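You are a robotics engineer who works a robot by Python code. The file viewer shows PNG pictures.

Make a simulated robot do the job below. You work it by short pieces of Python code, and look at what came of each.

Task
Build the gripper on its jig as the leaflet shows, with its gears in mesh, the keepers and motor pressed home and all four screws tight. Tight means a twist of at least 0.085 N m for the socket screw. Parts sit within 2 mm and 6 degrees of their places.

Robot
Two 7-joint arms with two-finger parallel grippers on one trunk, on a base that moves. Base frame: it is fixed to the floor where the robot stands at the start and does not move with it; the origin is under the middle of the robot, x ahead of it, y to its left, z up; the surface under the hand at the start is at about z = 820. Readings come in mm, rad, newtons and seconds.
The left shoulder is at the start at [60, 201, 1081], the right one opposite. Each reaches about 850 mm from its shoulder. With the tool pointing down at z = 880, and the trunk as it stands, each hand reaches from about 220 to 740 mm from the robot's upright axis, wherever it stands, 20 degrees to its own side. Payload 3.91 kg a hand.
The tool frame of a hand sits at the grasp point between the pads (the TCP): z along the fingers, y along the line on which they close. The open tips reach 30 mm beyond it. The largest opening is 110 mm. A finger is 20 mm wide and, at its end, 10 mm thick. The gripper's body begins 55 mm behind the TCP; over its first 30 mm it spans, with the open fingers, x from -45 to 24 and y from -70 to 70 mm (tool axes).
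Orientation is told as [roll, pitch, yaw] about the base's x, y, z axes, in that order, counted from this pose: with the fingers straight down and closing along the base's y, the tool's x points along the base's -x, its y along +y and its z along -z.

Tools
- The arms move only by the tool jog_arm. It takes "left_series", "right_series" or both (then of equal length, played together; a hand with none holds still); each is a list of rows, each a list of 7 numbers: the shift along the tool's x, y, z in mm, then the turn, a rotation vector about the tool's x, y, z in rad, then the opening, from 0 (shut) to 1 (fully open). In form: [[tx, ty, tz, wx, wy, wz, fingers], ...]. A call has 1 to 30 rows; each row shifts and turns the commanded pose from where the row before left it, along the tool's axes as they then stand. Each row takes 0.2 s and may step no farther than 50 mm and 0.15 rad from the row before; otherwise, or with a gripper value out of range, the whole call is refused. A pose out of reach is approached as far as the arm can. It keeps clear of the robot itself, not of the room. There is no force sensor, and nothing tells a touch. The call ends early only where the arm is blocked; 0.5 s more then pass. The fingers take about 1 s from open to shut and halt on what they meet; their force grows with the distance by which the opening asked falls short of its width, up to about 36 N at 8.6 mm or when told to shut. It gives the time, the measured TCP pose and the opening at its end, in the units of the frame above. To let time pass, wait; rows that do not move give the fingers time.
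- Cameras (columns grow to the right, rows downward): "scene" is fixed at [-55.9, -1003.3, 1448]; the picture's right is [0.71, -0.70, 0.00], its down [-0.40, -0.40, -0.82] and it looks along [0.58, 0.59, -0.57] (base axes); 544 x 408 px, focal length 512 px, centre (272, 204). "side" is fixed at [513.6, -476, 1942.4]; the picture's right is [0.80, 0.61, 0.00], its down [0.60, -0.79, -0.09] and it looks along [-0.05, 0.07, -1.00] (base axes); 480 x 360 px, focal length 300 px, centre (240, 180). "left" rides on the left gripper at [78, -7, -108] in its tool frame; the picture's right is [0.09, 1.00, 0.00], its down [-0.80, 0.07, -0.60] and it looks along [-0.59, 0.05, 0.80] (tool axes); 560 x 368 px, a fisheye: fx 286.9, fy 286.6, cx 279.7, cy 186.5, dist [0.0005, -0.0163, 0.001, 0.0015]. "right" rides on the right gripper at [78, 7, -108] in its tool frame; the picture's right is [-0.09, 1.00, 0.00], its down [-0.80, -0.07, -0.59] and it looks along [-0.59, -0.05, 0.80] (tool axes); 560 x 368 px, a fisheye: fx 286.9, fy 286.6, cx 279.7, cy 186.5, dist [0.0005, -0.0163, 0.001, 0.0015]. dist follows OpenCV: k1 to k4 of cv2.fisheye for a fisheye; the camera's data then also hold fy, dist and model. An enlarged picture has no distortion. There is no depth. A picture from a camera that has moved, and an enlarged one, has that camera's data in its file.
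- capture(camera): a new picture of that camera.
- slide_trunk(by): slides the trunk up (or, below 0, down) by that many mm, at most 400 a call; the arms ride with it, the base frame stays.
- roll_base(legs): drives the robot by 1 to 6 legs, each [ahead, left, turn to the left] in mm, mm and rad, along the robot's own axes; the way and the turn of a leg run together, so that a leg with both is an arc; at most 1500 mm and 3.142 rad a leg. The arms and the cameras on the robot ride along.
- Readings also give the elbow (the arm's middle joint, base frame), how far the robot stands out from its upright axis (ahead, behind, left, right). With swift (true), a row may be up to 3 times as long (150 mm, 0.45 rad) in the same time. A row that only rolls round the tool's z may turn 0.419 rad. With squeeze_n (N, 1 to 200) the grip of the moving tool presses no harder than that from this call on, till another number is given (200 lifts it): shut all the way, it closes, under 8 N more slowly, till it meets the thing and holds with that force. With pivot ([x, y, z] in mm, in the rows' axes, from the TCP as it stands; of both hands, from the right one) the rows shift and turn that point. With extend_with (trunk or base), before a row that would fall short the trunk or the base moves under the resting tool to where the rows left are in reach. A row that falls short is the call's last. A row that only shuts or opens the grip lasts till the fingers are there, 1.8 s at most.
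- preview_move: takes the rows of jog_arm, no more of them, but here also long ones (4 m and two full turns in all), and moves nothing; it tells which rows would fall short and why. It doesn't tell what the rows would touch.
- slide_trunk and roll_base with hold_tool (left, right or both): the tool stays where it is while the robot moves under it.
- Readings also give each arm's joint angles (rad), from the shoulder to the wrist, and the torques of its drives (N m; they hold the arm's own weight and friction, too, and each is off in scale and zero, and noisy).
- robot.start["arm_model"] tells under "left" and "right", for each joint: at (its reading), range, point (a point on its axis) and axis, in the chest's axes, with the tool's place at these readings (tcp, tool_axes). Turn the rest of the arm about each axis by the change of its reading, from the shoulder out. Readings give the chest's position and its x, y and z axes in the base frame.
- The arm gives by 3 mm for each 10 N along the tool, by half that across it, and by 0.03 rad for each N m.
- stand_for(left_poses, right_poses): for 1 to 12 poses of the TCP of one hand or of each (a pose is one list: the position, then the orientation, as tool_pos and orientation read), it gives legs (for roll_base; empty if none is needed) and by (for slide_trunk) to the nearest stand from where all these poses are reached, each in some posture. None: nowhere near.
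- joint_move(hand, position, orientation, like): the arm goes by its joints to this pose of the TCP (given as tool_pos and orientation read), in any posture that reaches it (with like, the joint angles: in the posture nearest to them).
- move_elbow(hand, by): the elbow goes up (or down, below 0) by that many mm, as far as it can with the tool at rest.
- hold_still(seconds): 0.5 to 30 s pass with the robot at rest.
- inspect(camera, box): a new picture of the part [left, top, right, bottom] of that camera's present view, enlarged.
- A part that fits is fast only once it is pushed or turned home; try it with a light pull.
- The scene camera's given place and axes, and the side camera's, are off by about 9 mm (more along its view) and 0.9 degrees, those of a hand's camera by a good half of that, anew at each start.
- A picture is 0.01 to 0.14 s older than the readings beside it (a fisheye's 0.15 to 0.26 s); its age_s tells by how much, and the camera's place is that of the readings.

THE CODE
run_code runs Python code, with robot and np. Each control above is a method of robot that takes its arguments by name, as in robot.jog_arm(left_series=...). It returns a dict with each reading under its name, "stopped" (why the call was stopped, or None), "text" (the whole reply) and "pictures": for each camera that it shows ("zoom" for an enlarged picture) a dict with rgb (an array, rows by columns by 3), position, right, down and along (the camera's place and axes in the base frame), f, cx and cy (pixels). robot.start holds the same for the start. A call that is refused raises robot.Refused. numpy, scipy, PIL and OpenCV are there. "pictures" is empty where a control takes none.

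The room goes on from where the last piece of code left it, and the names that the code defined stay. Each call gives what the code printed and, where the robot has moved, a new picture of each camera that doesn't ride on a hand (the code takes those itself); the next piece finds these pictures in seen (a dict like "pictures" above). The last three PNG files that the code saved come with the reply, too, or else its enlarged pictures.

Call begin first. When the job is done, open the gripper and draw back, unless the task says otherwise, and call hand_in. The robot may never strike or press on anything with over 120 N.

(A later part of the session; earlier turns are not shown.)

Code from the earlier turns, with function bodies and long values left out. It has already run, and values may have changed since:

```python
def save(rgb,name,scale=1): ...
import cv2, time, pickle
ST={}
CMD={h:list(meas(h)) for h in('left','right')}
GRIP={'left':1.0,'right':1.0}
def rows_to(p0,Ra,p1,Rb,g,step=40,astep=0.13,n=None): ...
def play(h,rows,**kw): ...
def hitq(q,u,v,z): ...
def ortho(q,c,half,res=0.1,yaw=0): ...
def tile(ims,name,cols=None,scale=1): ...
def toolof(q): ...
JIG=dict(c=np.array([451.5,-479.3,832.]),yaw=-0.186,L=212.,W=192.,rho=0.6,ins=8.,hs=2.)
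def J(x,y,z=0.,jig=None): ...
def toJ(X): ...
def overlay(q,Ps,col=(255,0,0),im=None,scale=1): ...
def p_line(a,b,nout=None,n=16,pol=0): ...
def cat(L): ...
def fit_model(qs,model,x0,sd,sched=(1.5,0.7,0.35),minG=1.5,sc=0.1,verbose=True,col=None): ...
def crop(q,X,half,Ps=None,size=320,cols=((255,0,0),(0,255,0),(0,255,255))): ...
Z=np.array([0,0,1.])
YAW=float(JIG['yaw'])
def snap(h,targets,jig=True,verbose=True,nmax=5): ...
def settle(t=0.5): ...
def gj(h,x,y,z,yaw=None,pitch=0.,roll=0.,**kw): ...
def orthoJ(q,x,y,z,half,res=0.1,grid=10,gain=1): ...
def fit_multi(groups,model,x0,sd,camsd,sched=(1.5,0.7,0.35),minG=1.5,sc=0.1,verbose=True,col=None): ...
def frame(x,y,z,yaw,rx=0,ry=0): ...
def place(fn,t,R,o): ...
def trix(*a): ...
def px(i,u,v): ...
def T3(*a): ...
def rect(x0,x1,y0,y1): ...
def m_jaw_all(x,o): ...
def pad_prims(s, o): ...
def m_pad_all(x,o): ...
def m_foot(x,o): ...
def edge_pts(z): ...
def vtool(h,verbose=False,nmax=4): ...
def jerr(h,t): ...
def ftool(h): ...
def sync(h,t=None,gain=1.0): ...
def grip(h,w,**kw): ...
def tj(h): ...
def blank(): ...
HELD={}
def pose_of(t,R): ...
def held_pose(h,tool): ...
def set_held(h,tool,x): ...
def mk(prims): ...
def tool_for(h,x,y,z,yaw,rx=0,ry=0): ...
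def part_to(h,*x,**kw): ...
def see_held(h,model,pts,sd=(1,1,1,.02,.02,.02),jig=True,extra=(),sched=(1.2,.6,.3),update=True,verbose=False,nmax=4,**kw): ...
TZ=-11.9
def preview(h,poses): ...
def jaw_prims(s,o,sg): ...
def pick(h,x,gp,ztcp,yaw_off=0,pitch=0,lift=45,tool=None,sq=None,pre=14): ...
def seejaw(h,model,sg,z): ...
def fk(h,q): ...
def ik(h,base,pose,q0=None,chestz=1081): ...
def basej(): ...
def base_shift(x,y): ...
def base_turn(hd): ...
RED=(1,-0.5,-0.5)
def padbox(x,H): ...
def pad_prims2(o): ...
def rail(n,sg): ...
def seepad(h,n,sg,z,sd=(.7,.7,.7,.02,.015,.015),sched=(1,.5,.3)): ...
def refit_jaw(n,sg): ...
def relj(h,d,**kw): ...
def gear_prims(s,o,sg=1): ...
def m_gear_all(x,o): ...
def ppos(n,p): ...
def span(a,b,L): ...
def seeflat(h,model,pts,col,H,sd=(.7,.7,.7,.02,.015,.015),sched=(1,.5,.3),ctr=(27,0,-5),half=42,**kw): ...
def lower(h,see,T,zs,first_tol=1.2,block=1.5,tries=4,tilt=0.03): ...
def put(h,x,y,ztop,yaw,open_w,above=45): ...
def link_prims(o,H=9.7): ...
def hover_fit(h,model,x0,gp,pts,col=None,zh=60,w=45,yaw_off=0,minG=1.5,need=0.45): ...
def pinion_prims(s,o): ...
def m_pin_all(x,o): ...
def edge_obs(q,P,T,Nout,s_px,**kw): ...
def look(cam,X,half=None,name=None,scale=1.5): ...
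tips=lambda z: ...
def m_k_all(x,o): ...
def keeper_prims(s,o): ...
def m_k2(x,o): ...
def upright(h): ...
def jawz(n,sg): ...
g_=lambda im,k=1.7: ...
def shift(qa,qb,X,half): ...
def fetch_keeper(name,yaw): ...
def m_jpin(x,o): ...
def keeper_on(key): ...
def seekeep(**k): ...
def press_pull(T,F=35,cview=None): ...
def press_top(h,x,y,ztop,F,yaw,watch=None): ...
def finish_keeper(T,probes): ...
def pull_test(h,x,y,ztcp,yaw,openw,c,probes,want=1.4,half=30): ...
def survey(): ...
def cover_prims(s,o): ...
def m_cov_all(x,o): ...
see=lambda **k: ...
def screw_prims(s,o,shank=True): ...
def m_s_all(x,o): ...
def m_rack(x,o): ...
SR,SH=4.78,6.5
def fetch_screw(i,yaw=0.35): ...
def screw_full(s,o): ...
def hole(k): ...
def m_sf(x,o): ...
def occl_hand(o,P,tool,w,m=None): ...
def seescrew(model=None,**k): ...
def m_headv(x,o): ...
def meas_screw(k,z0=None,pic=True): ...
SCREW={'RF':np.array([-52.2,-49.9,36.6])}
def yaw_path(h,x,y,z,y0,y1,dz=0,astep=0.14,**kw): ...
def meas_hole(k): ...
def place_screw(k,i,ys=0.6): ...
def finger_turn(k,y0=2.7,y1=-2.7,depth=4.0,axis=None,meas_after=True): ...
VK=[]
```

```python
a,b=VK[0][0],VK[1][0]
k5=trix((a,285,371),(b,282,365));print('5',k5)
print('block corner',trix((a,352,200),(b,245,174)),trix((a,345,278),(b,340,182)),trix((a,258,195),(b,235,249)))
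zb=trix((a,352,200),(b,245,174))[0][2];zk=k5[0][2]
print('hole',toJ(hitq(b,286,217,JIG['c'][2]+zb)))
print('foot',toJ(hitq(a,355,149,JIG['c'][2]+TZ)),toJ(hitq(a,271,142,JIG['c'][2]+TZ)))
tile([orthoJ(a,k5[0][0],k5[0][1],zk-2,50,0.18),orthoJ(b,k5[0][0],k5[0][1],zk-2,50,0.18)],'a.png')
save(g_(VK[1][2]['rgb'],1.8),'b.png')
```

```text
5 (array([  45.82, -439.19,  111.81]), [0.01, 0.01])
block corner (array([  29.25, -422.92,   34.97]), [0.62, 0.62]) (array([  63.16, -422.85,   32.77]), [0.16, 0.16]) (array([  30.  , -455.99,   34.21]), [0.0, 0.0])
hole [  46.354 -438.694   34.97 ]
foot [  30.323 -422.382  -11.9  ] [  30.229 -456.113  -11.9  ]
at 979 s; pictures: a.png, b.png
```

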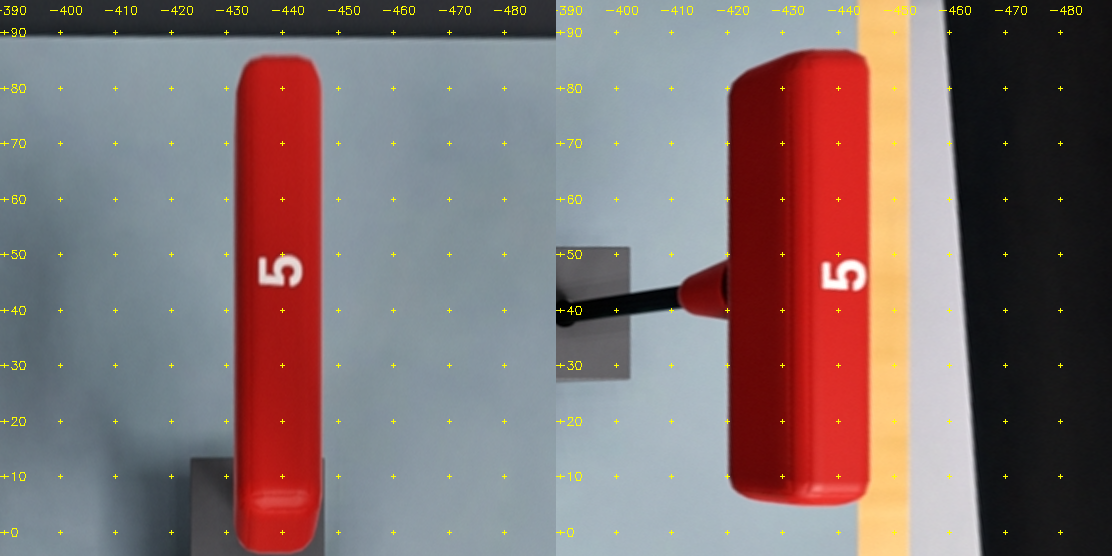

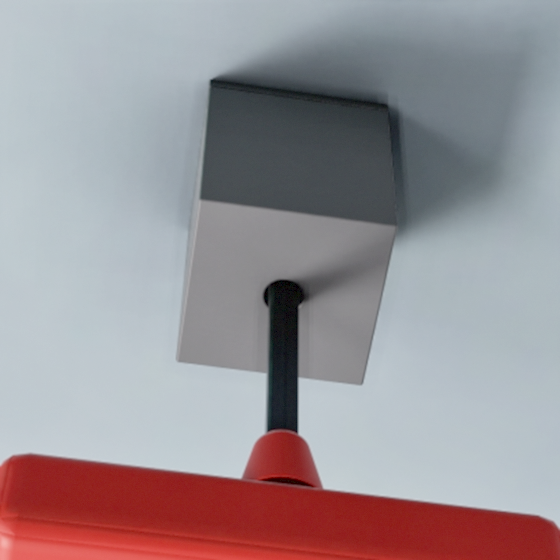

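```python
def handle_prims(s,o):
    hl,hw,hh,r=s;L=[]
    # outline of a rounded bar: tangent lines of its four long edges and of its two upper end edges
    def tang(a,b,n_out,n):
        a=np.array(a,float);b=np.array(b,float);m=np.cross(b-a,(a+b)/2-o);m/=np.linalg.norm(m);m*=np.sign(m@n_out);return p_line(a+r*m,b+r*m,m,n,-1)
    for sg in(1,-1):
        far=sg*(sg*hw-o[1])>0;z=-r if far else -hh+r
        L.append(tang([-hl+8,sg*(hw-r),z],[hl-8,sg*(hw-r),z],np.array([0,sg,0.]),24))
        far=sg*(sg*hl-o[0])>0;z=-r if far else -hh+r
        L.append(tang([sg*(hl-r),-hw+r,z],[sg*(hl-r),hw-r,z],np.array([sg,0,0.]),8))
    return cat(L)
def m_hall(x,o): return place(lambda ol:handle_prims(x[4:],ol),*frame(*x[:4]),o)
xh=fit_multi([v[:2] for v in VK],m_hall,[46,-439.2,111.8,0,40,7.7,20,3],[2,2,.5,.05,2,1,3,.5],0.5,sched=(2.5,1.2,.6,.3),col=RED)
HAN_S=xh[4:].copy();m_handle=mk(lambda ol:handle_prims(HAN_S,ol))
gj('left',xh[0],xh[1],190,-1.57+xh[3],g=104/110);sync('left');gj('left',xh[0],xh[1],160,-1.57+xh[3]);settle()
v=snap('left',[(J(*xh[:3])-10*Z,50)],jig=False);x=fit_model(v,m_handle,np.r_[xh[:4],0,0],[3,3,.02,.05,1e-4,1e-4],sched=(2.5,1.2,.6,.3),col=RED)
tile([overlay(v[0],m_handle(x,v[0]['o'])[0],(0,255,0))],'b.png');assert np.mean(np.abs(fit_model.e[0])<0.2)>0.5
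KEY0=x.copy()
pick('left',x,(0,0),x[2]-18.5+30.3,yaw_off=-np.pi/2,tool=toolof(v[0]),lift=0,pre=22);KEYGRASP=[CMD['left'][0].copy(),CMD['left'][1].copy()]
relj('left',[0,0,30],step=4);relj('left',[0,0,40],step=8);settle();print(ST['left_width'],HELD['left'])
ftool('left');q=look('left',J(x[0],x[1],75),45);tile([ftool.q['rgb'],g_(q['rgb'],1.5)],'a.png')
```

```text
fit [  45.712 -439.553  111.84     0.      41.125    7.738   18.566    3.017] 
 sd [0.422 0.451 0.491 0.001 0.193 0.056 0.981 0.497] 
 cams [0.15, -0.17, 0.09, -0.12, 0.19, -0.13] n,inl: [(98, 0.77), (61, 0.9)]
fit [  46.333 -438.921  111.831   -0.      -0.       0.   ] sd [0.044 0.026 0.02  0.001 0.    0.   ] | n,inl: [(56, 0.64)]
at grasp [-0.36  0.14  1.22]
width 82.8 82.8
82.8 (array([-0.179,  0.348, 13.016]), array([[-0.002,  1.   ,  0.003],
       [ 1.   ,  0.002,  0.001],
       [ 0.001,  0.003, -1.   ]]))
at 991 s; pictures: scene, side, b.png, a.png
```

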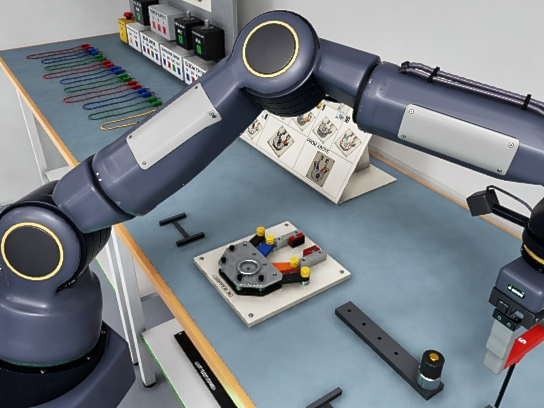

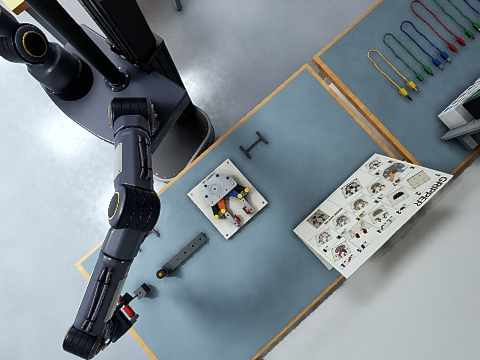

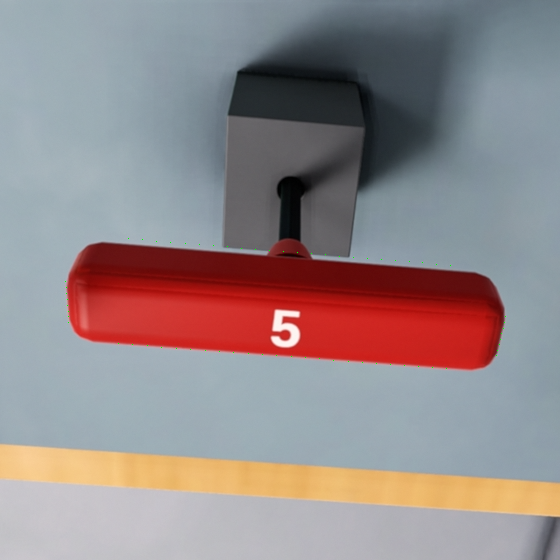

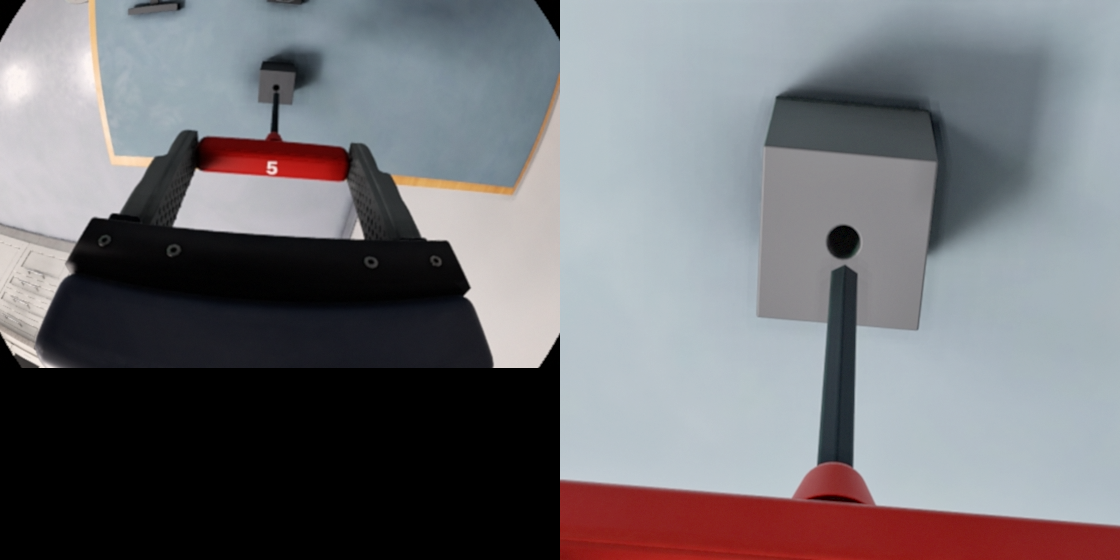

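```python
relj('left',[0,0,50],step=17);settle()
print(tj('left'),ST['left_width'])
q=robot.capture(camera='left')['pictures']['left'];save(q['rgb'],'a.png',2)
```

```text
(array([  46.6, -437.8,  244.7]), array([-0.002,  0.006, -1.572])) 82.8
at 992 s; pictures: scene, side, a.png
```

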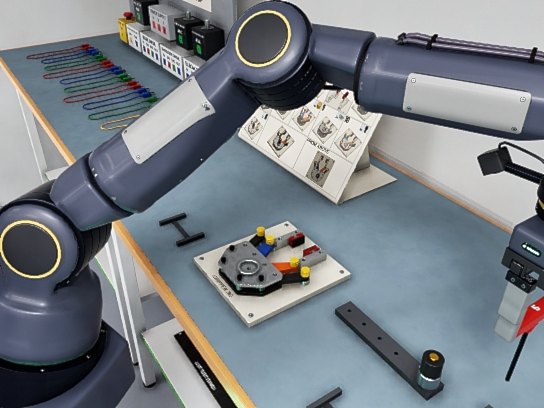

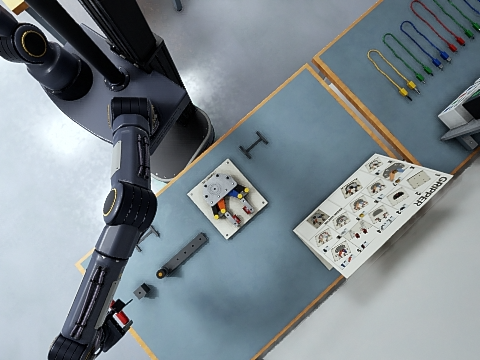

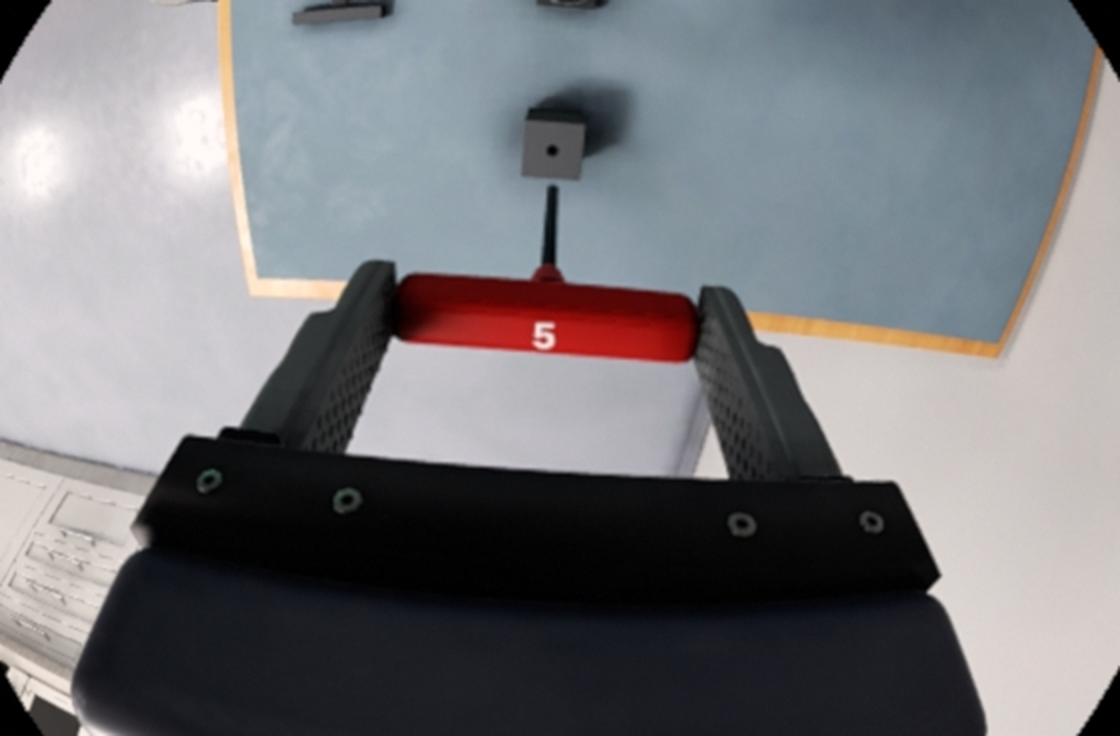

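```python
print(preview('left',[(-52,-49,244,-1.57),(-52,-49,244,0.6),(-52,-49,200,0.6)])[:300])
gj('left',-52,-49,244,-0.5);gj('left',-52,-49,205,0.6);settle()
print(tj('left'),ST['left_joint angles'])
tl=vtool('left',verbose=True);sync('left',tl)
Xt=tl[0]+tl[1]@np.array([0,0,125.])
qh=snap('left',[Xt],verbose=True)[0];qs_=look('scene',Xt,30)
tile([g_(qh['rgb']),g_(qs_['rgb'])],'a.png',scale=1.3);print(qh['rgb'].shape,qs_['rgb'].shape)
```

```text
every row is in reach
(array([-51.8, -48.8, 208.8]), array([ 0.003, -0.002,  0.599])) [1.545, -0.234, 0.264, 2.051, -0.049, 0.983, 0.651]
loc left shift [-0.079 -0.097 -0.613] rot [-0.457  1.797 -0.356] sides [48  0 63 58] screws 2 med 0.025 inl 0.96
loc left shift [-0.079 -0.09  -0.61 ] rot [-0.475  1.803 -0.358] sides [48  0 63 60] screws 2 med 0.025 inl 0.96
(560, 560, 3) (408, 544, 3)
at 998 s; pictures: scene, side, a.png
```

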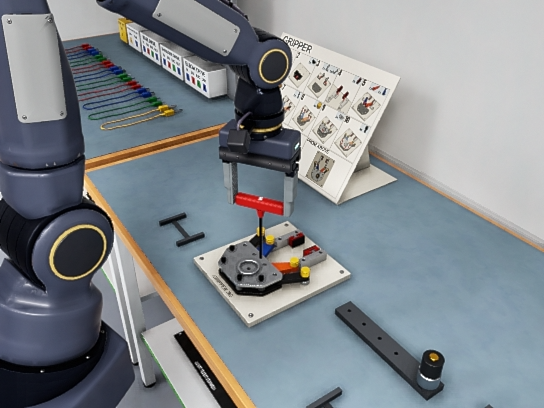

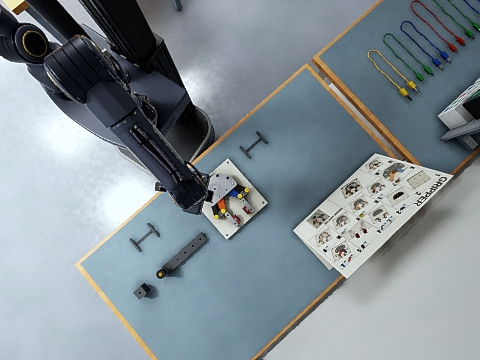

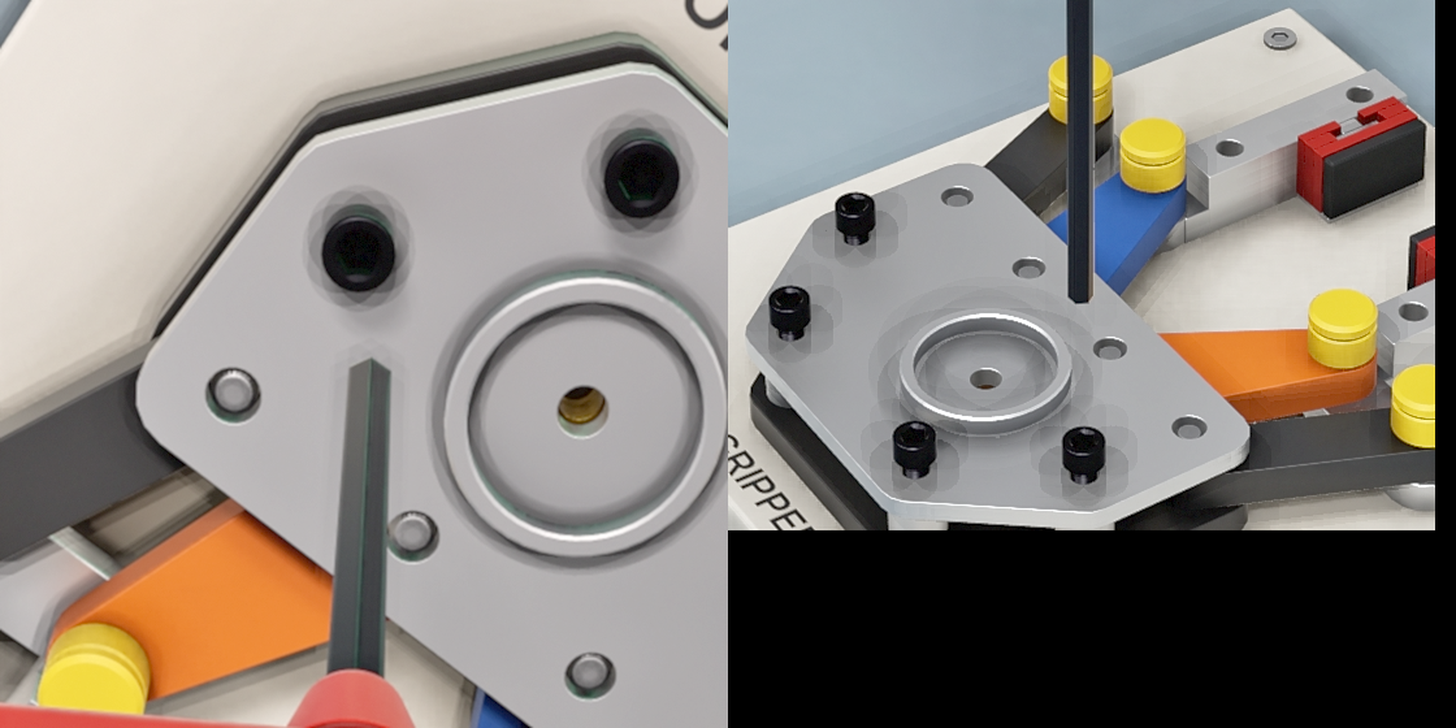

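```python
KR=[2.85]
def key_prims(ol,r=None,ch=0.4):
    r=r or KR[0]
    a=np.arange(6)*np.pi/3;V=np.stack([r*np.cos(a),r*np.sin(a),0*a],1)
    d=-ol.copy();d[2]=0;d/=np.linalg.norm(d);m=np.array([-d[1],d[0],0]);L=[]
    s=V@m
    for i,sg in((np.argmax(s),1),(np.argmin(s),-1)):
        L.append(p_line(V[i]+[0,0,1.5],V[i]+[0,0,60],sg*m,30))
    for i in range(6):
        A,B=V[i],V[(i+1)%6];n=(A+B)/np.linalg.norm(A+B)
        w=-(n@d)
        L.append(p_line(A+(B-A)*0.15,B+(A-B)*0.15,[0,0,-1.],5) if w>0.3 else p_line(A+[0,0,-5000],B+[0,0,-5000],[0,0,-1.],5))
    return cat(L)
m_key=mk(key_prims)
tl=toolof(qh)
X,e=trix((qh,370/1.3,369/1.3),(qs_,(1080-728)/1.3,298/1.3));print(X,e)
yw=tj('left')[1][2]
qs2=look('scene',J(X[0],X[1],X[2]+15),20)
for r in(2.75,2.8,2.85,2.9):
    KR[0]=r
    x=fit_model([qh,qs_,qs2],m_key,np.r_[X,yw,0,0],[1,1,1,.03,.02,.02],sched=(1.5,.7,.3,.3))
    print(r,np.median(np.abs(np.concatenate(fit_model.e))))
tile([g_(crop(q,J(*x[:3])+3*Z,10,m_key(x,q['o'])[0],500),1.8) for q in(qh,qs2)],'a.png')
```

```text
[-51.6  -47.27  72.93] [0.3, 0.3]
fit [-50.711 -46.384  72.7     0.57    0.01    0.003] sd [0.033 0.04  0.061 0.01  0.002 0.001] | n,inl: [(70, 0.96), (75, 0.68), (75, 0.68)]
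2.75 0.05652708183858754
fit [-50.665 -46.352  72.697   0.598   0.009   0.005] sd [0.034 0.039 0.064 0.01  0.002 0.001] | n,inl: [(70, 0.96), (75, 0.41), (75, 0.41)]
2.8 0.08978800460432004
fit [-50.576 -46.312  72.607   0.619   0.007   0.007] sd [0.035 0.038 0.061 0.009 0.002 0.001] | n,inl: [(70, 0.96), (75, 0.32), (75, 0.32)]
2.85 0.05974203443477692
fit [-50.56  -46.227  72.603   0.633   0.002   0.012] sd [0.04  0.041 0.07  0.009 0.002 0.002] | n,inl: [(70, 0.96), (75, 0.39), (75, 0.39)]
2.9 0.093353590712034
at 998 s; pictures: a.png
```

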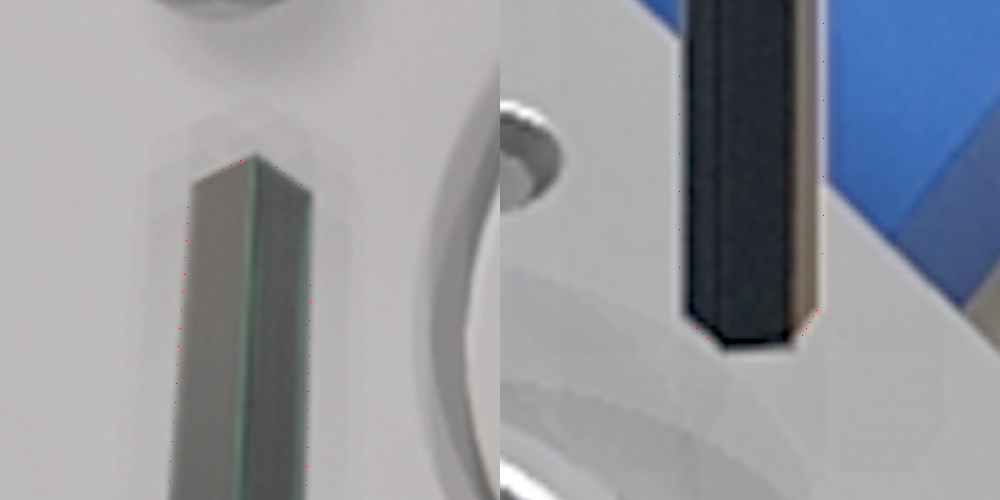

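```python
KR[0]=2.77
def see_key(x0=None,sd=(1,1,1,.02,.015,.015),verbose=True,scene=True,sched=(1.2,.6,.3,.3)):
    tl=ftool('left');t,R=frame(*held_pose('left',tl))
    qh=snap('left',[t+3*Z],verbose=False)[0];tl=toolof(qh);x0=held_pose('left',tl)
    qs=[qh]+([look('scene',t+15*Z,20)] if scene else [])
    if scene: qs[1].pop('occ')
    x=fit_model(qs,m_key,x0,sd,sched=sched,verbose=False)
    t,R=frame(*x);see_key.qs=qs;see_key.tool=tl;see_key.x=x
    if verbose:print('key',x.round(3),'in tool',(tl[1].T@(t-tl[0])).round(2),[(len(e),round(float(np.mean(np.abs(e)<0.12)),2)) for e in fit_model.e],'tool-cmd',jerr('left',tl)[0].round(2),jerr('left',tl)[1].round(1))
    return x
HANDLE=HELD['left']
x=fit_model([qh,qs_,qs2],m_key,np.r_[X,yw,0,0],[1,1,1,.01,.02,.02],sched=(1.5,.7,.3,.3))
set_held('left',toolof(qh),x);print(HELD['left'],toJ(toolof(qh)[0]))
print(preview('left',[(-52,-49,205,2.2),(-52,-49,205,0.6),(-52,-49,205,-1),(-52,-49,205,-2.6)])[:400])
KV=[];y0=0.6
for y1 in(2.2,0.6,-0.97,-2.5):
    yaw_path('left',-52,-49,205,y0,y1);settle();y0=y1;x=see_key();KV.append((see_key.qs,see_key.tool,x));print(ST['left_joint angles'])
yaw_path('left',-52,-49,205,y0,0.6);settle()
tile([g_(crop(q,J(*x[:3])+3*Z,10,m_key(x,q['o'])[0],350),1.8) for j in(0,1) for qs,t,x in KV for q in[qs[j]]],'a.png',4)
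```

```text
fit [-50.7   -46.373  72.714   0.592   0.01    0.004] sd [0.033 0.04  0.063 0.007 0.002 0.001] | n,inl: [(70, 0.96), (75, 0.55), (75, 0.55)]
(array([ -1.957,   0.885, 134.017]), array([[-1.   , -0.008,  0.002],
       [-0.008,  1.   , -0.006],
       [-0.002, -0.006, -1.   ]])) [-51.589 -48.686 206.726]
every row is in reach
key [-53.693 -46.387  71.754   2.174   0.007   0.007] in tool [ -1.43   0.8  133.83] [(70, 0.86), (70, 0.53)] tool-cmd [-0.31  1.18  0.58] [ 5.5 -0.7 -4.6]
[1.824, -0.264, 0.483, 2.058, 0.044, 0.976, 2.152]
key [-50.314 -46.751  71.516   0.575   0.007  -0.001] in tool [ -2.04   0.84 134.23] [(70, 0.99), (75, 0.47)] tool-cmd [-0.16 -0.06  0.73] [ 3.4 -4.8  2. ]
[1.51, -0.236, 0.237, 2.058, -0.061, 0.974, 0.668]
key [-50.384 -50.02   71.549  -1.016  -0.     -0.007] in tool [ -1.86   0.83 133.96] [(70, 1.0), (70, 0.64)] tool-cmd [-0.27  0.09  0.5 ] [-0.3 -1.1  0.5]
[1.297, -0.225, 0.061, 2.056, -0.12, 0.981, -0.845]
key [-53.114 -49.854  71.967  -2.511  -0.01    0.006] in tool [ -1.82   0.84 133.74] [(70, 1.0), (75, 0.48)] tool-cmd [0.12 0.91 0.7 ] [-0.   2.1  1.7]
[1.058, -0.225, -0.138, 2.054, -0.187, 0.99, -2.309]
at 1017 s; pictures: scene, side, a.png
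```

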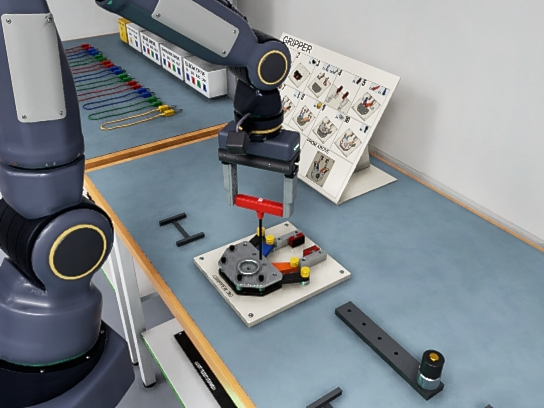

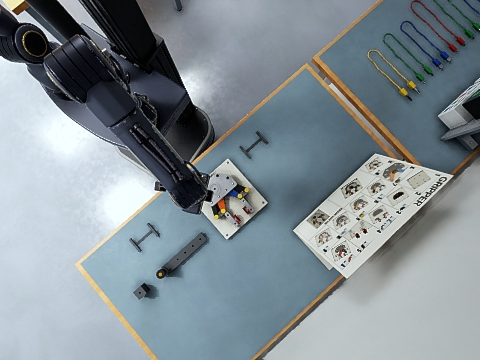

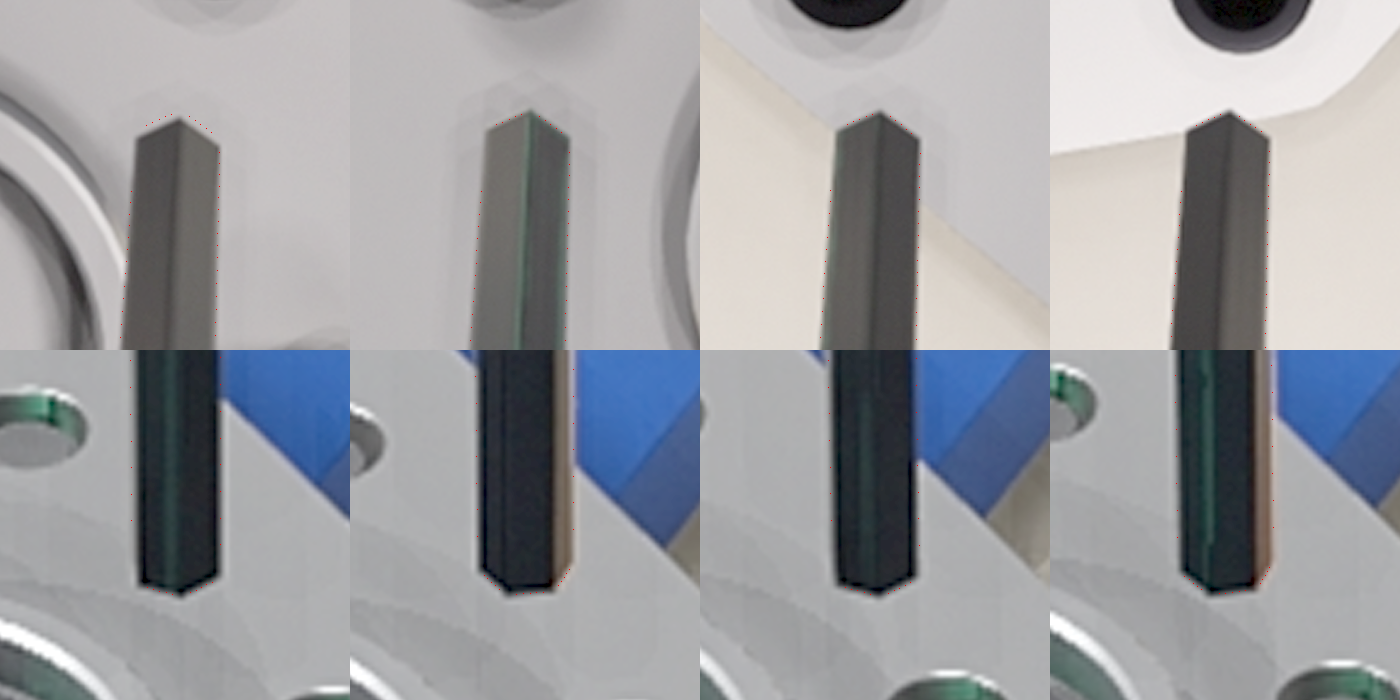

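```python
def set_key(tip):
    tip=np.array(tip,float);z=HANDLE[0]-tip;z/=np.linalg.norm(z);xx=np.array([-1.,0,0]);xx-=z*(xx@z);xx/=np.linalg.norm(xx)
    HELD['left']=(tip,np.stack([xx,np.cross(z,xx),z],1))
set_key([-1.85,0.83,134.0]);print(HELD['left'])
def key_to(x,y,z,yaw,**kw): return part_to('left',x,y,z,yaw,**kw)
p=SCREW['RF'];key_to(p[0],p[1],p[2]+20,0.6,step=10);settle();x=see_key()
q=snap('left',[J(*p)],verbose=False)[0];qs_=look('scene',J(*p),20)
def sock_img(q,p,half=7,res=0.03,gain=3.0):
    im,f=ortho(q,J(p[0],p[1],p[2]),half,res,YAW);return np.clip(255*(im/255.)**(1/gain),0,255).astype(np.uint8)
tile([sock_img(q,p),sock_img(q,p-[0,0,1]),sock_img(qs_,p)],'a.png')
```

```text
(array([ -1.85,   0.83, 134.  ]), array([[-1.   ,  0.   ,  0.014],
       [-0.   ,  1.   , -0.004],
       [-0.014, -0.004, -1.   ]]))
key [-52.426 -49.613  56.469   0.572  -0.018   0.026] in tool [ -1.66   0.81 133.97] [(70, 1.0), (75, 0.68)] tool-cmd [-0.23 -0.22  0.51] [ 1.2 -2.2 -1.3]
at 1018 s; pictures: scene, side, a.png
```

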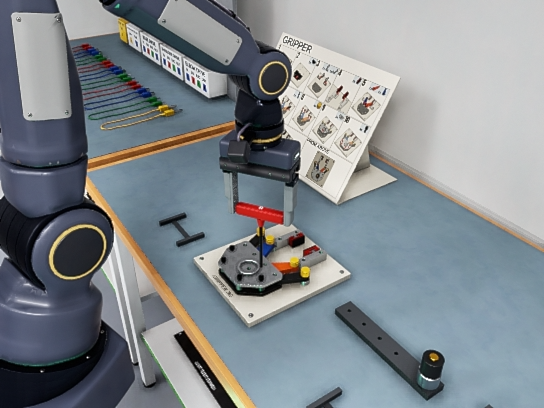

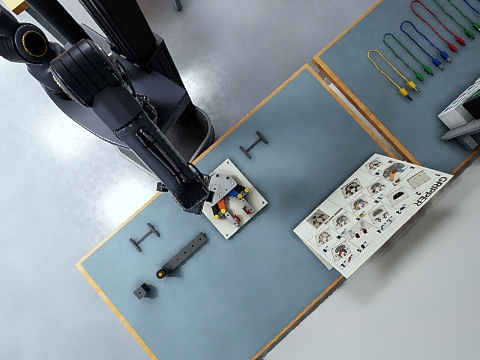

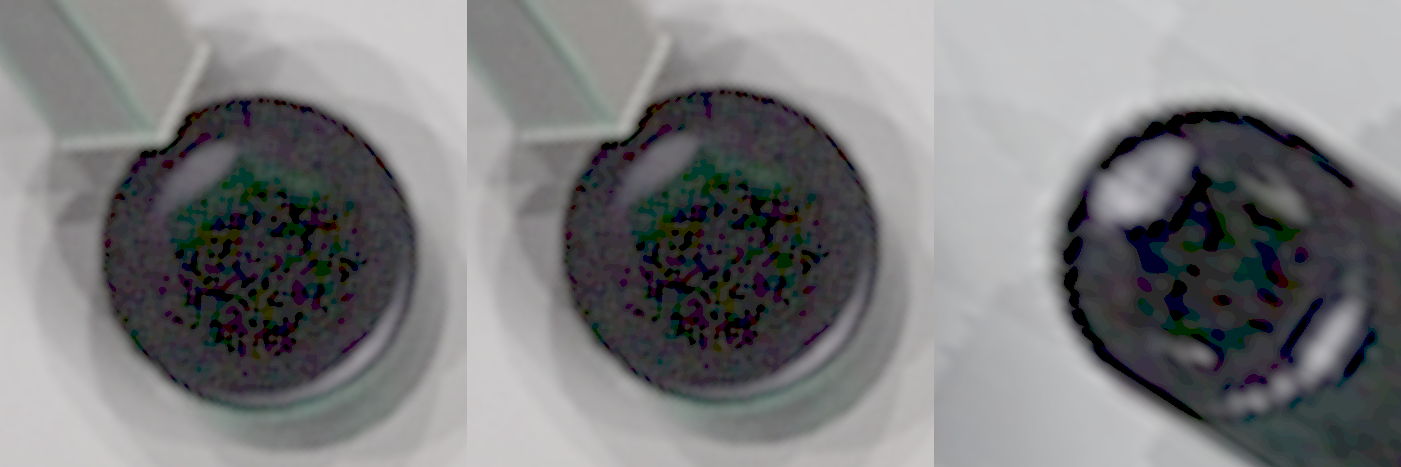

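```python
def sock_avg(k,n=6,dz=0.7):
    p=SCREW[k];rng=np.random.default_rng(1);qs=snap('left',[J(p[0]+rng.uniform(-8,8),p[1]+rng.uniform(-8,8),p[2]) for i in range(n)],verbose=False)
    ims=[ortho(q,J(p[0],p[1],p[2]-dz),7,0.04,YAW)[0].astype(float) for q in qs];A=np.mean(ims,0);G=cv2.GaussianBlur(A.mean(2),(0,0),2)
    c=(G.shape[0]-1)/2;a=np.arange(120)*2*np.pi/120;best=None
    from scipy.ndimage import map_coordinates as mc
    for dx in np.arange(-.5,.51,.1):
        for dy in np.arange(-.5,.51,.1):
            pr=np.mean([mc(np.minimum(G,np.percentile(G[int(c-85):int(c+85),int(c-85):int(c+85)],70)),[c-(dx+r*np.cos(a))/.04,c-(dy+r*np.sin(a))/.04],order=1) for r in(2.6,2.75,2.9)],0)
            z=-(pr*np.exp(6j*a)).mean()
            if best is None or abs(z)>abs(best[0]):best=(z,dx,dy)
    ang=np.angle(best[0])/6
    lo,hi=np.percentile(G[int(c-80):int(c+80),int(c-80):int(c+80)],[2,90]);V=np.clip((G-lo)/(hi-lo)*200,0,255).astype(np.uint8);V=np.dstack([V]*3).copy();V2=V.copy()
    for i in range(6):
        b=ang+i*np.pi/3;cv2.circle(V2,(int(c-(best[2]+3*np.sin(b))/.04),int(c-(best[1]+3*np.cos(b))/.04)),2,(255,0,0),-1)
    print(k,'corner angle %.3f'%ang,'amp %.2f'%abs(best[0]),np.round(best[1:],1),lo,hi);return ang,[V,V2]
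ang,ims=sock_avg('RF');tile(ims,'a.png',scale=1.3)
```

```text
RF corner angle -0.124 amp 0.12 [-0.2  0.5] 0.779603304904759 5.974319164278053
at 1018 s; pictures: a.png
```

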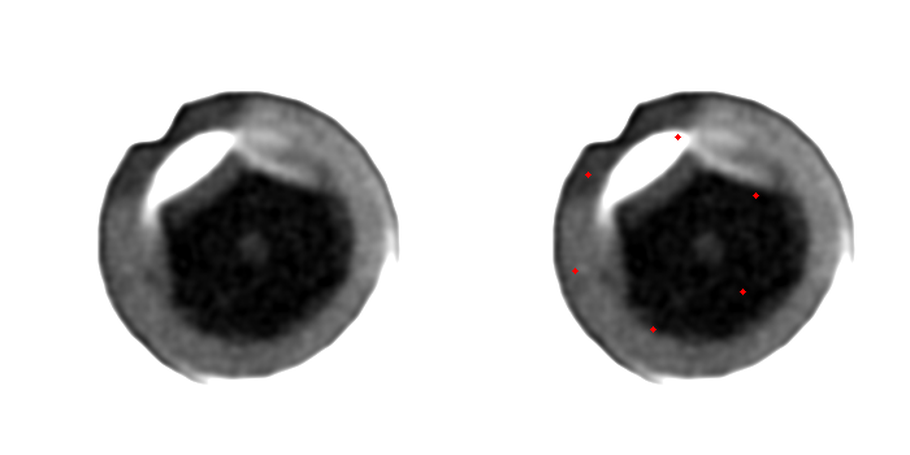

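```python
from scipy.ndimage import map_coordinates as mc
def sock_avg(k,n=6,dz=0.1):
    p=SCREW[k];rng=np.random.default_rng(1);qs=snap('left',[J(p[0]+rng.uniform(-8,8),p[1]+rng.uniform(-8,8),p[2]) for i in range(n)],verbose=False)
    ims=[ortho(q,J(p[0],p[1],p[2]-dz),7,0.04,YAW)[0].astype(float) for q in qs];A=np.mean(ims,0);G=cv2.GaussianBlur(A.mean(2),(0,0),2)
    c=(G.shape[0]-1)/2;yy,xx=np.mgrid[:G.shape[0],:G.shape[1]];rr=np.hypot(yy-c,xx-c)*.04
    lo=np.percentile(G[rr<2],30);hi=np.median(G[(rr>3.3)&(rr<4.2)]);Gc=np.clip(G,lo,hi);best=None
    t=np.linspace(-1.25,1.25,7)
    for an in np.arange(-30,30,1.5)*np.pi/180:
        b=an+np.pi/6+np.arange(6)*np.pi/3;P=[(np.cos(b)[:,None]*r-np.sin(b)[:,None]*t,np.sin(b)[:,None]*r+np.cos(b)[:,None]*t) for r in(2.85,2.4)]
        for dx in np.arange(-.8,.81,.1):
            for dy in np.arange(-.8,.81,.1):
                s=[mc(Gc,[c-(dx+X.ravel())/.04,c-(dy+Y.ravel())/.04],order=0).mean() for X,Y in P];s=s[0]-s[1]
                if best is None or s>best[0]:best=(s,dx,dy,an)
    ang=best[3]
    V=np.clip((G-lo)/(hi-lo)*130,0,255).astype(np.uint8);V=np.dstack([V]*3).copy();V2=V.copy()
    for i in range(6):
        b=ang+i*np.pi/3;cv2.circle(V2,(int(c-(best[2]+3*np.sin(b))/.04),int(c-(best[1]+3*np.cos(b))/.04)),2,(255,0,0),-1)
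    print(k,'corner angle %.3f'%ang,'score %.2f'%(best[0]/(hi-lo)),np.round(best[1:3],1));sock_avg.d=np.array(best[1:3]);return ang,[V,V2]
ang,ims=sock_avg('RF')
_sk=see_key
def see_key(**kw):
    kw.setdefault('sd',(1,1,1,.01,.001,.001));x=_sk(**kw);return x
p=SCREW['RF'];yk=ang+np.pi/3+0.015
key_to(p[0],p[1],p[2]+3,yk,step=8);settle();x=see_key()
tile(ims+[g_(crop(q,J(*x[:3]),10,m_key(x,q['o'])[0],350),2.2) for q in see_key.qs],'a.png',4)
```

```text
RF corner angle 0.236 score 0.50 [-0.8 -0.8]
key [-52.425 -49.366  39.504   1.294   0.003  -0.003] in tool [ -1.69   0.7  134.52] [(70, 0.69), (70, 0.69)] tool-cmd [-0.5  -0.02  1.09] [ 2.2 -2.6 -3.8]
at 1020 s; pictures: scene, side, a.png
```

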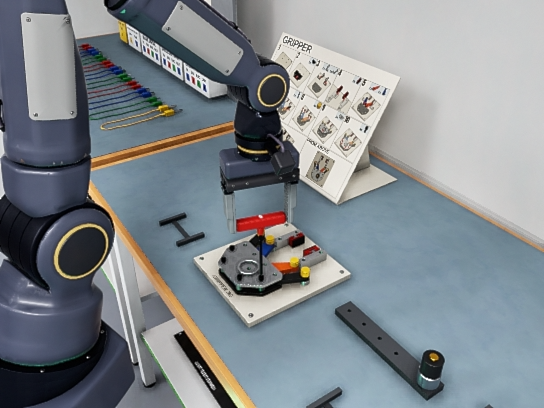

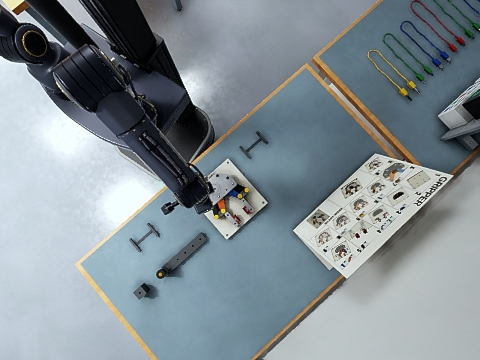

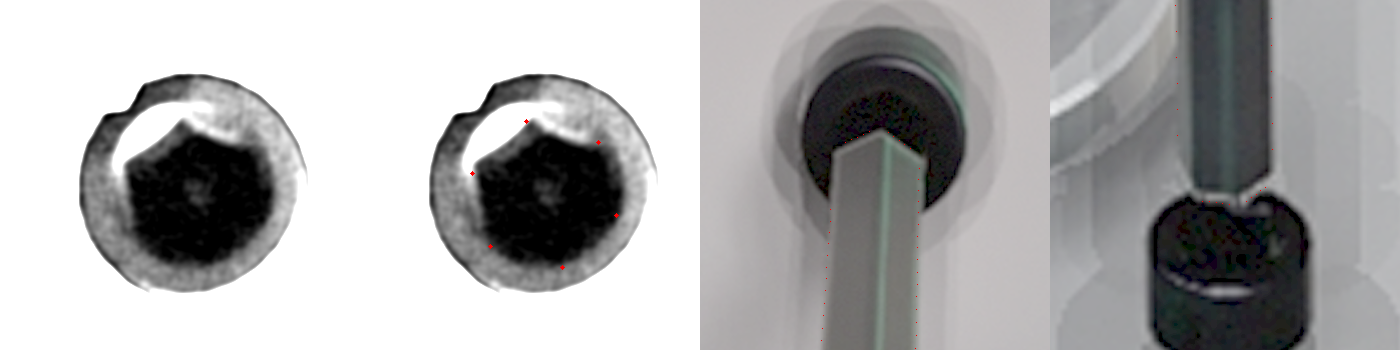

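```python
print(SR,SH,{k:hole(k) for k in SCREW if len(k)==2})
p=SCREW['RF'].copy()
key_to(p[0],p[1],p[2]+25,yk,step=8);settle()
x1=meas_screw('RF');qa=meas_screw.qs[0];qsn=meas_screw.qsn
def key_turn(x,y,z,y0,y1,dz=0,astep=0.14,xy1=None):
    n=max(1,int(np.ceil(abs(y1-y0)/astep)));p0,Ra=CMD['left'];rows=[]
    for i in range(1,n+1):
        p1,Rb=tool_for('left',x,y,z+dz*i/n,y0+(y1-y0)*i/n);rows+=rows_to(p0,Ra,p1,Rb,GRIP['left'],astep=0.149);p0,Ra=p1,Rb
    return play('left',rows)
key_turn(p[0],p[1],p[2]+25,yk,yk-np.pi);settle()
qb=snap('left',[J(*p)],verbose=True)[0]
x2=fit_model([qa,qb],m_headv,x1,[1,1,2],sched=(1.6,.8,.4,.3))
x3=fit_model([qa,qb,qsn],m_headv,x1,[1,1,2],sched=(1.6,.8,.4,.3))
tile([g_(crop(q,J(*x3)-2*Z,9,m_headv(x3,q['o'])[0],450),2.2) for q in (qa,qb,qsn)],'a.png')
```

```text
4.78 6.5 {'RF': array([-52.807, -50.704,  25.908]), 'LB': array([-82.646,  27.369,  26.062]), 'RB': array([-82.783, -28.631,  25.882]), 'LF': array([-52.563,  49.295,  26.229])}
RF head [-52.85 -50.21  35.98] [(52, 0.35), (52, 1.0)]
loc left shift [-0.531  1.046 -1.416] rot [ 0.464  0.31  -0.003] sides [ 45  59   0 128] screws 2 med 0.029 inl 0.98
fit [-53.044 -50.362  37.07 ] sd [0.015 0.021 0.071] | n,inl: [(52, 0.81), (51, 0.76)]
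fit [-53.053 -50.555  36.345] sd [0.016 0.025 0.035] | n,inl: [(52, 0.42), (51, 0.73), (52, 1.0)]
at 1027 s; pictures: scene, side, a.png
```

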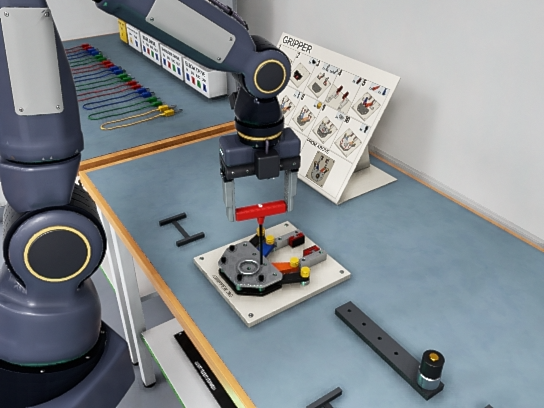

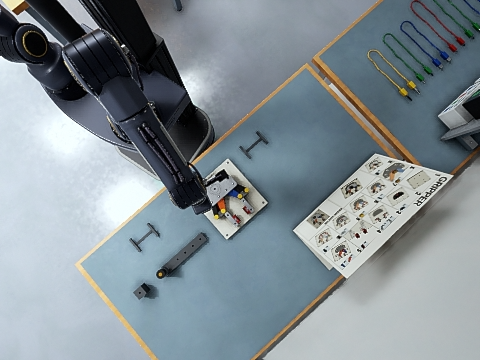

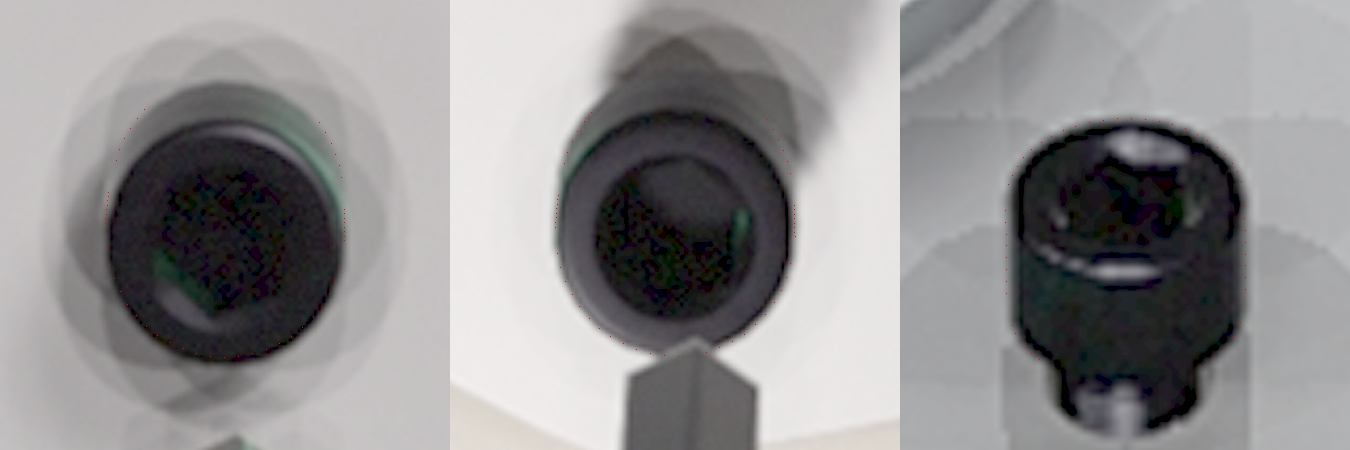

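```python
SCREW['RF']=np.array([-53.0,-50.45,36.2]);p=SCREW['RF']
key_turn(p[0],p[1],p[2]+25,yk-np.pi,0.15+2*np.pi/3);settle()
ang,ims=sock_avg('RF');print(ST['left_joint angles'])
def aim(p,yk,h=2.0,tol=0.3,n=4):
    key_to(p[0],p[1],p[2]+h,yk,step=6);settle();x=see_key()
    for i in range(n):
        if np.hypot(*(x[:2]-p[:2]))<tol:break
        relj('left',np.r_[(p[:2]-x[:2])*0.8,0]);settle();x=see_key()
    return x
yk=0.15+2*np.pi/3+0.01
x=aim(p,yk)
tile(ims+[g_(crop(q,J(*x[:3]),10,m_key(x,q['o'])[0],350),2.2) for q in _sk.__globals__['see_key'].qs],'a.png',4)
```

```text
RF corner angle 0.209 score 0.45 [ 0.2 -0.1]
[1.801, -0.248, 0.475, 2.082, 0.038, 0.925, 2.211]
key [-53.711 -50.13   38.239   2.236  -0.001   0.003] in tool [ -1.63   0.75 134.16] [(70, 0.91), (70, 0.47)] tool-cmd [-0.44  0.36  0.19] [ 0.6  3.5 -6.1]
key [-52.776 -49.94   38.744   2.234  -0.001   0.004] in tool [ -1.7    0.79 134.27] [(70, 0.93), (70, 0.47)] tool-cmd [0.04 0.76 0.81] [ 0.7  3.8 -6.3]
key [-52.785 -49.945  38.761   2.234  -0.001   0.004] in tool [ -1.68   0.79 134.25] [(70, 0.91), (70, 0.44)] tool-cmd [0.17 1.2  0.81] [ 0.5  3.6 -6.4]
key [-52.843 -50.834  38.649   2.229  -0.001   0.003] in tool [ -1.91   0.76 134.53] [(70, 0.9), (70, 0.57)] tool-cmd [0.41 0.53 0.98] [ 0.5  3.7 -6.5]
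key [-52.829 -50.543  38.464   2.234  -0.      0.004] in tool [ -1.71   0.76 134.34] [(70, 0.89), (70, 0.44)] tool-cmd [0.46 0.65 0.6 ] [ 0.6  3.9 -6.2]
at 1039 s; pictures: scene, side, a.png
```

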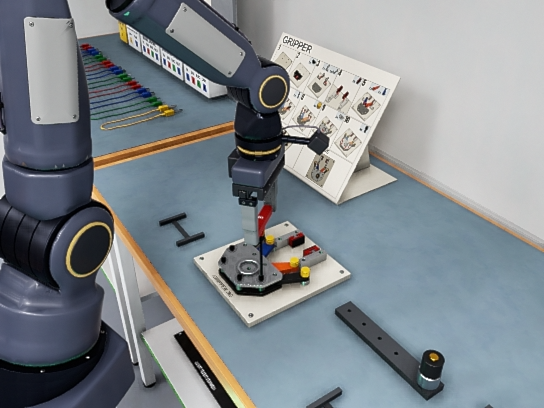

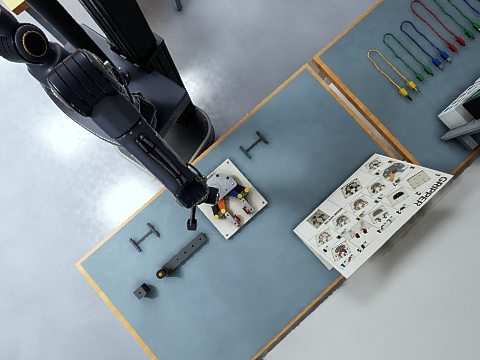

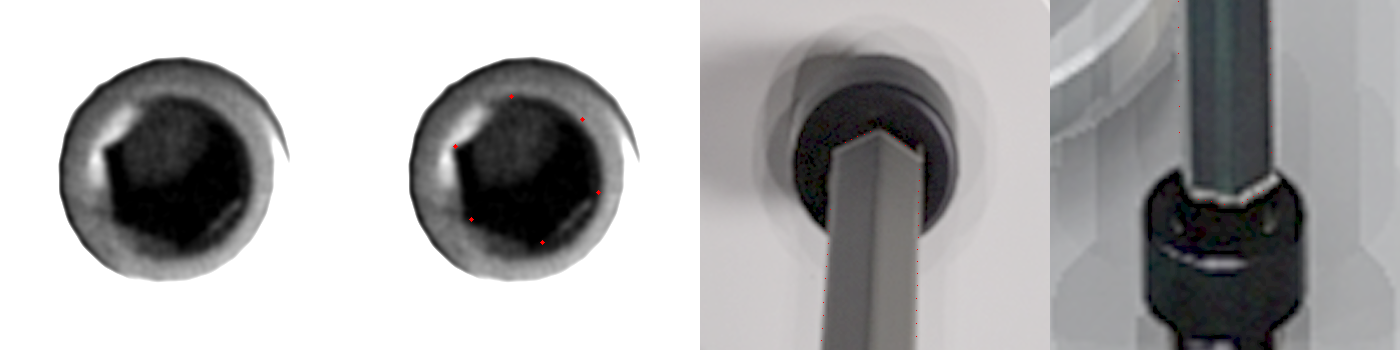

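```python
def kstate(pic=False,k=None):
    tl=vtool('left');x=held_pose('left',tl);e=jerr('left',tl)
    print('tip',x[:3].round(2),'yaw %.3f'%x[3],'tilt',x[4:].round(3),'| tool-cmd',e[0].round(2),e[1].round(0),'tq',ST['left_joint torques'][-1],'j7',ST['left_joint angles'][-1],'w',ST['left_width'])
    kstate.tool=tl;return x
def kpic(k,name='a.png'):
    p=SCREW[k];qh=snap('left',[J(*p)],verbose=False)[0];qs=look('scene',J(*p),20)
    tile([g_(crop(q,J(*p),12,None,450),2.0) for q in(qh,qs)],name);return qh,qs
set_key([-1.72,0.78,134.2])
x=kstate()
relj('left',[0,0,-5],step=1);settle();x=kstate();kpic('RF')
```

```text
tip [-52.85 -50.56  38.59] yaw 2.248 tilt [0.    0.003] | tool-cmd [0.47 0.62 0.59] [ 1.  4. -6.] tq 0.01 j7 2.244 w 82.8
tip [-53.16 -50.67  34.67] yaw 2.248 tilt [0.004 0.002] | tool-cmd [ 0.09 -0.02  1.67] [ 5.  3. -6.] tq -0.05 j7 2.262 w 82.8
at 1041 s; pictures: scene, side, a.png
```

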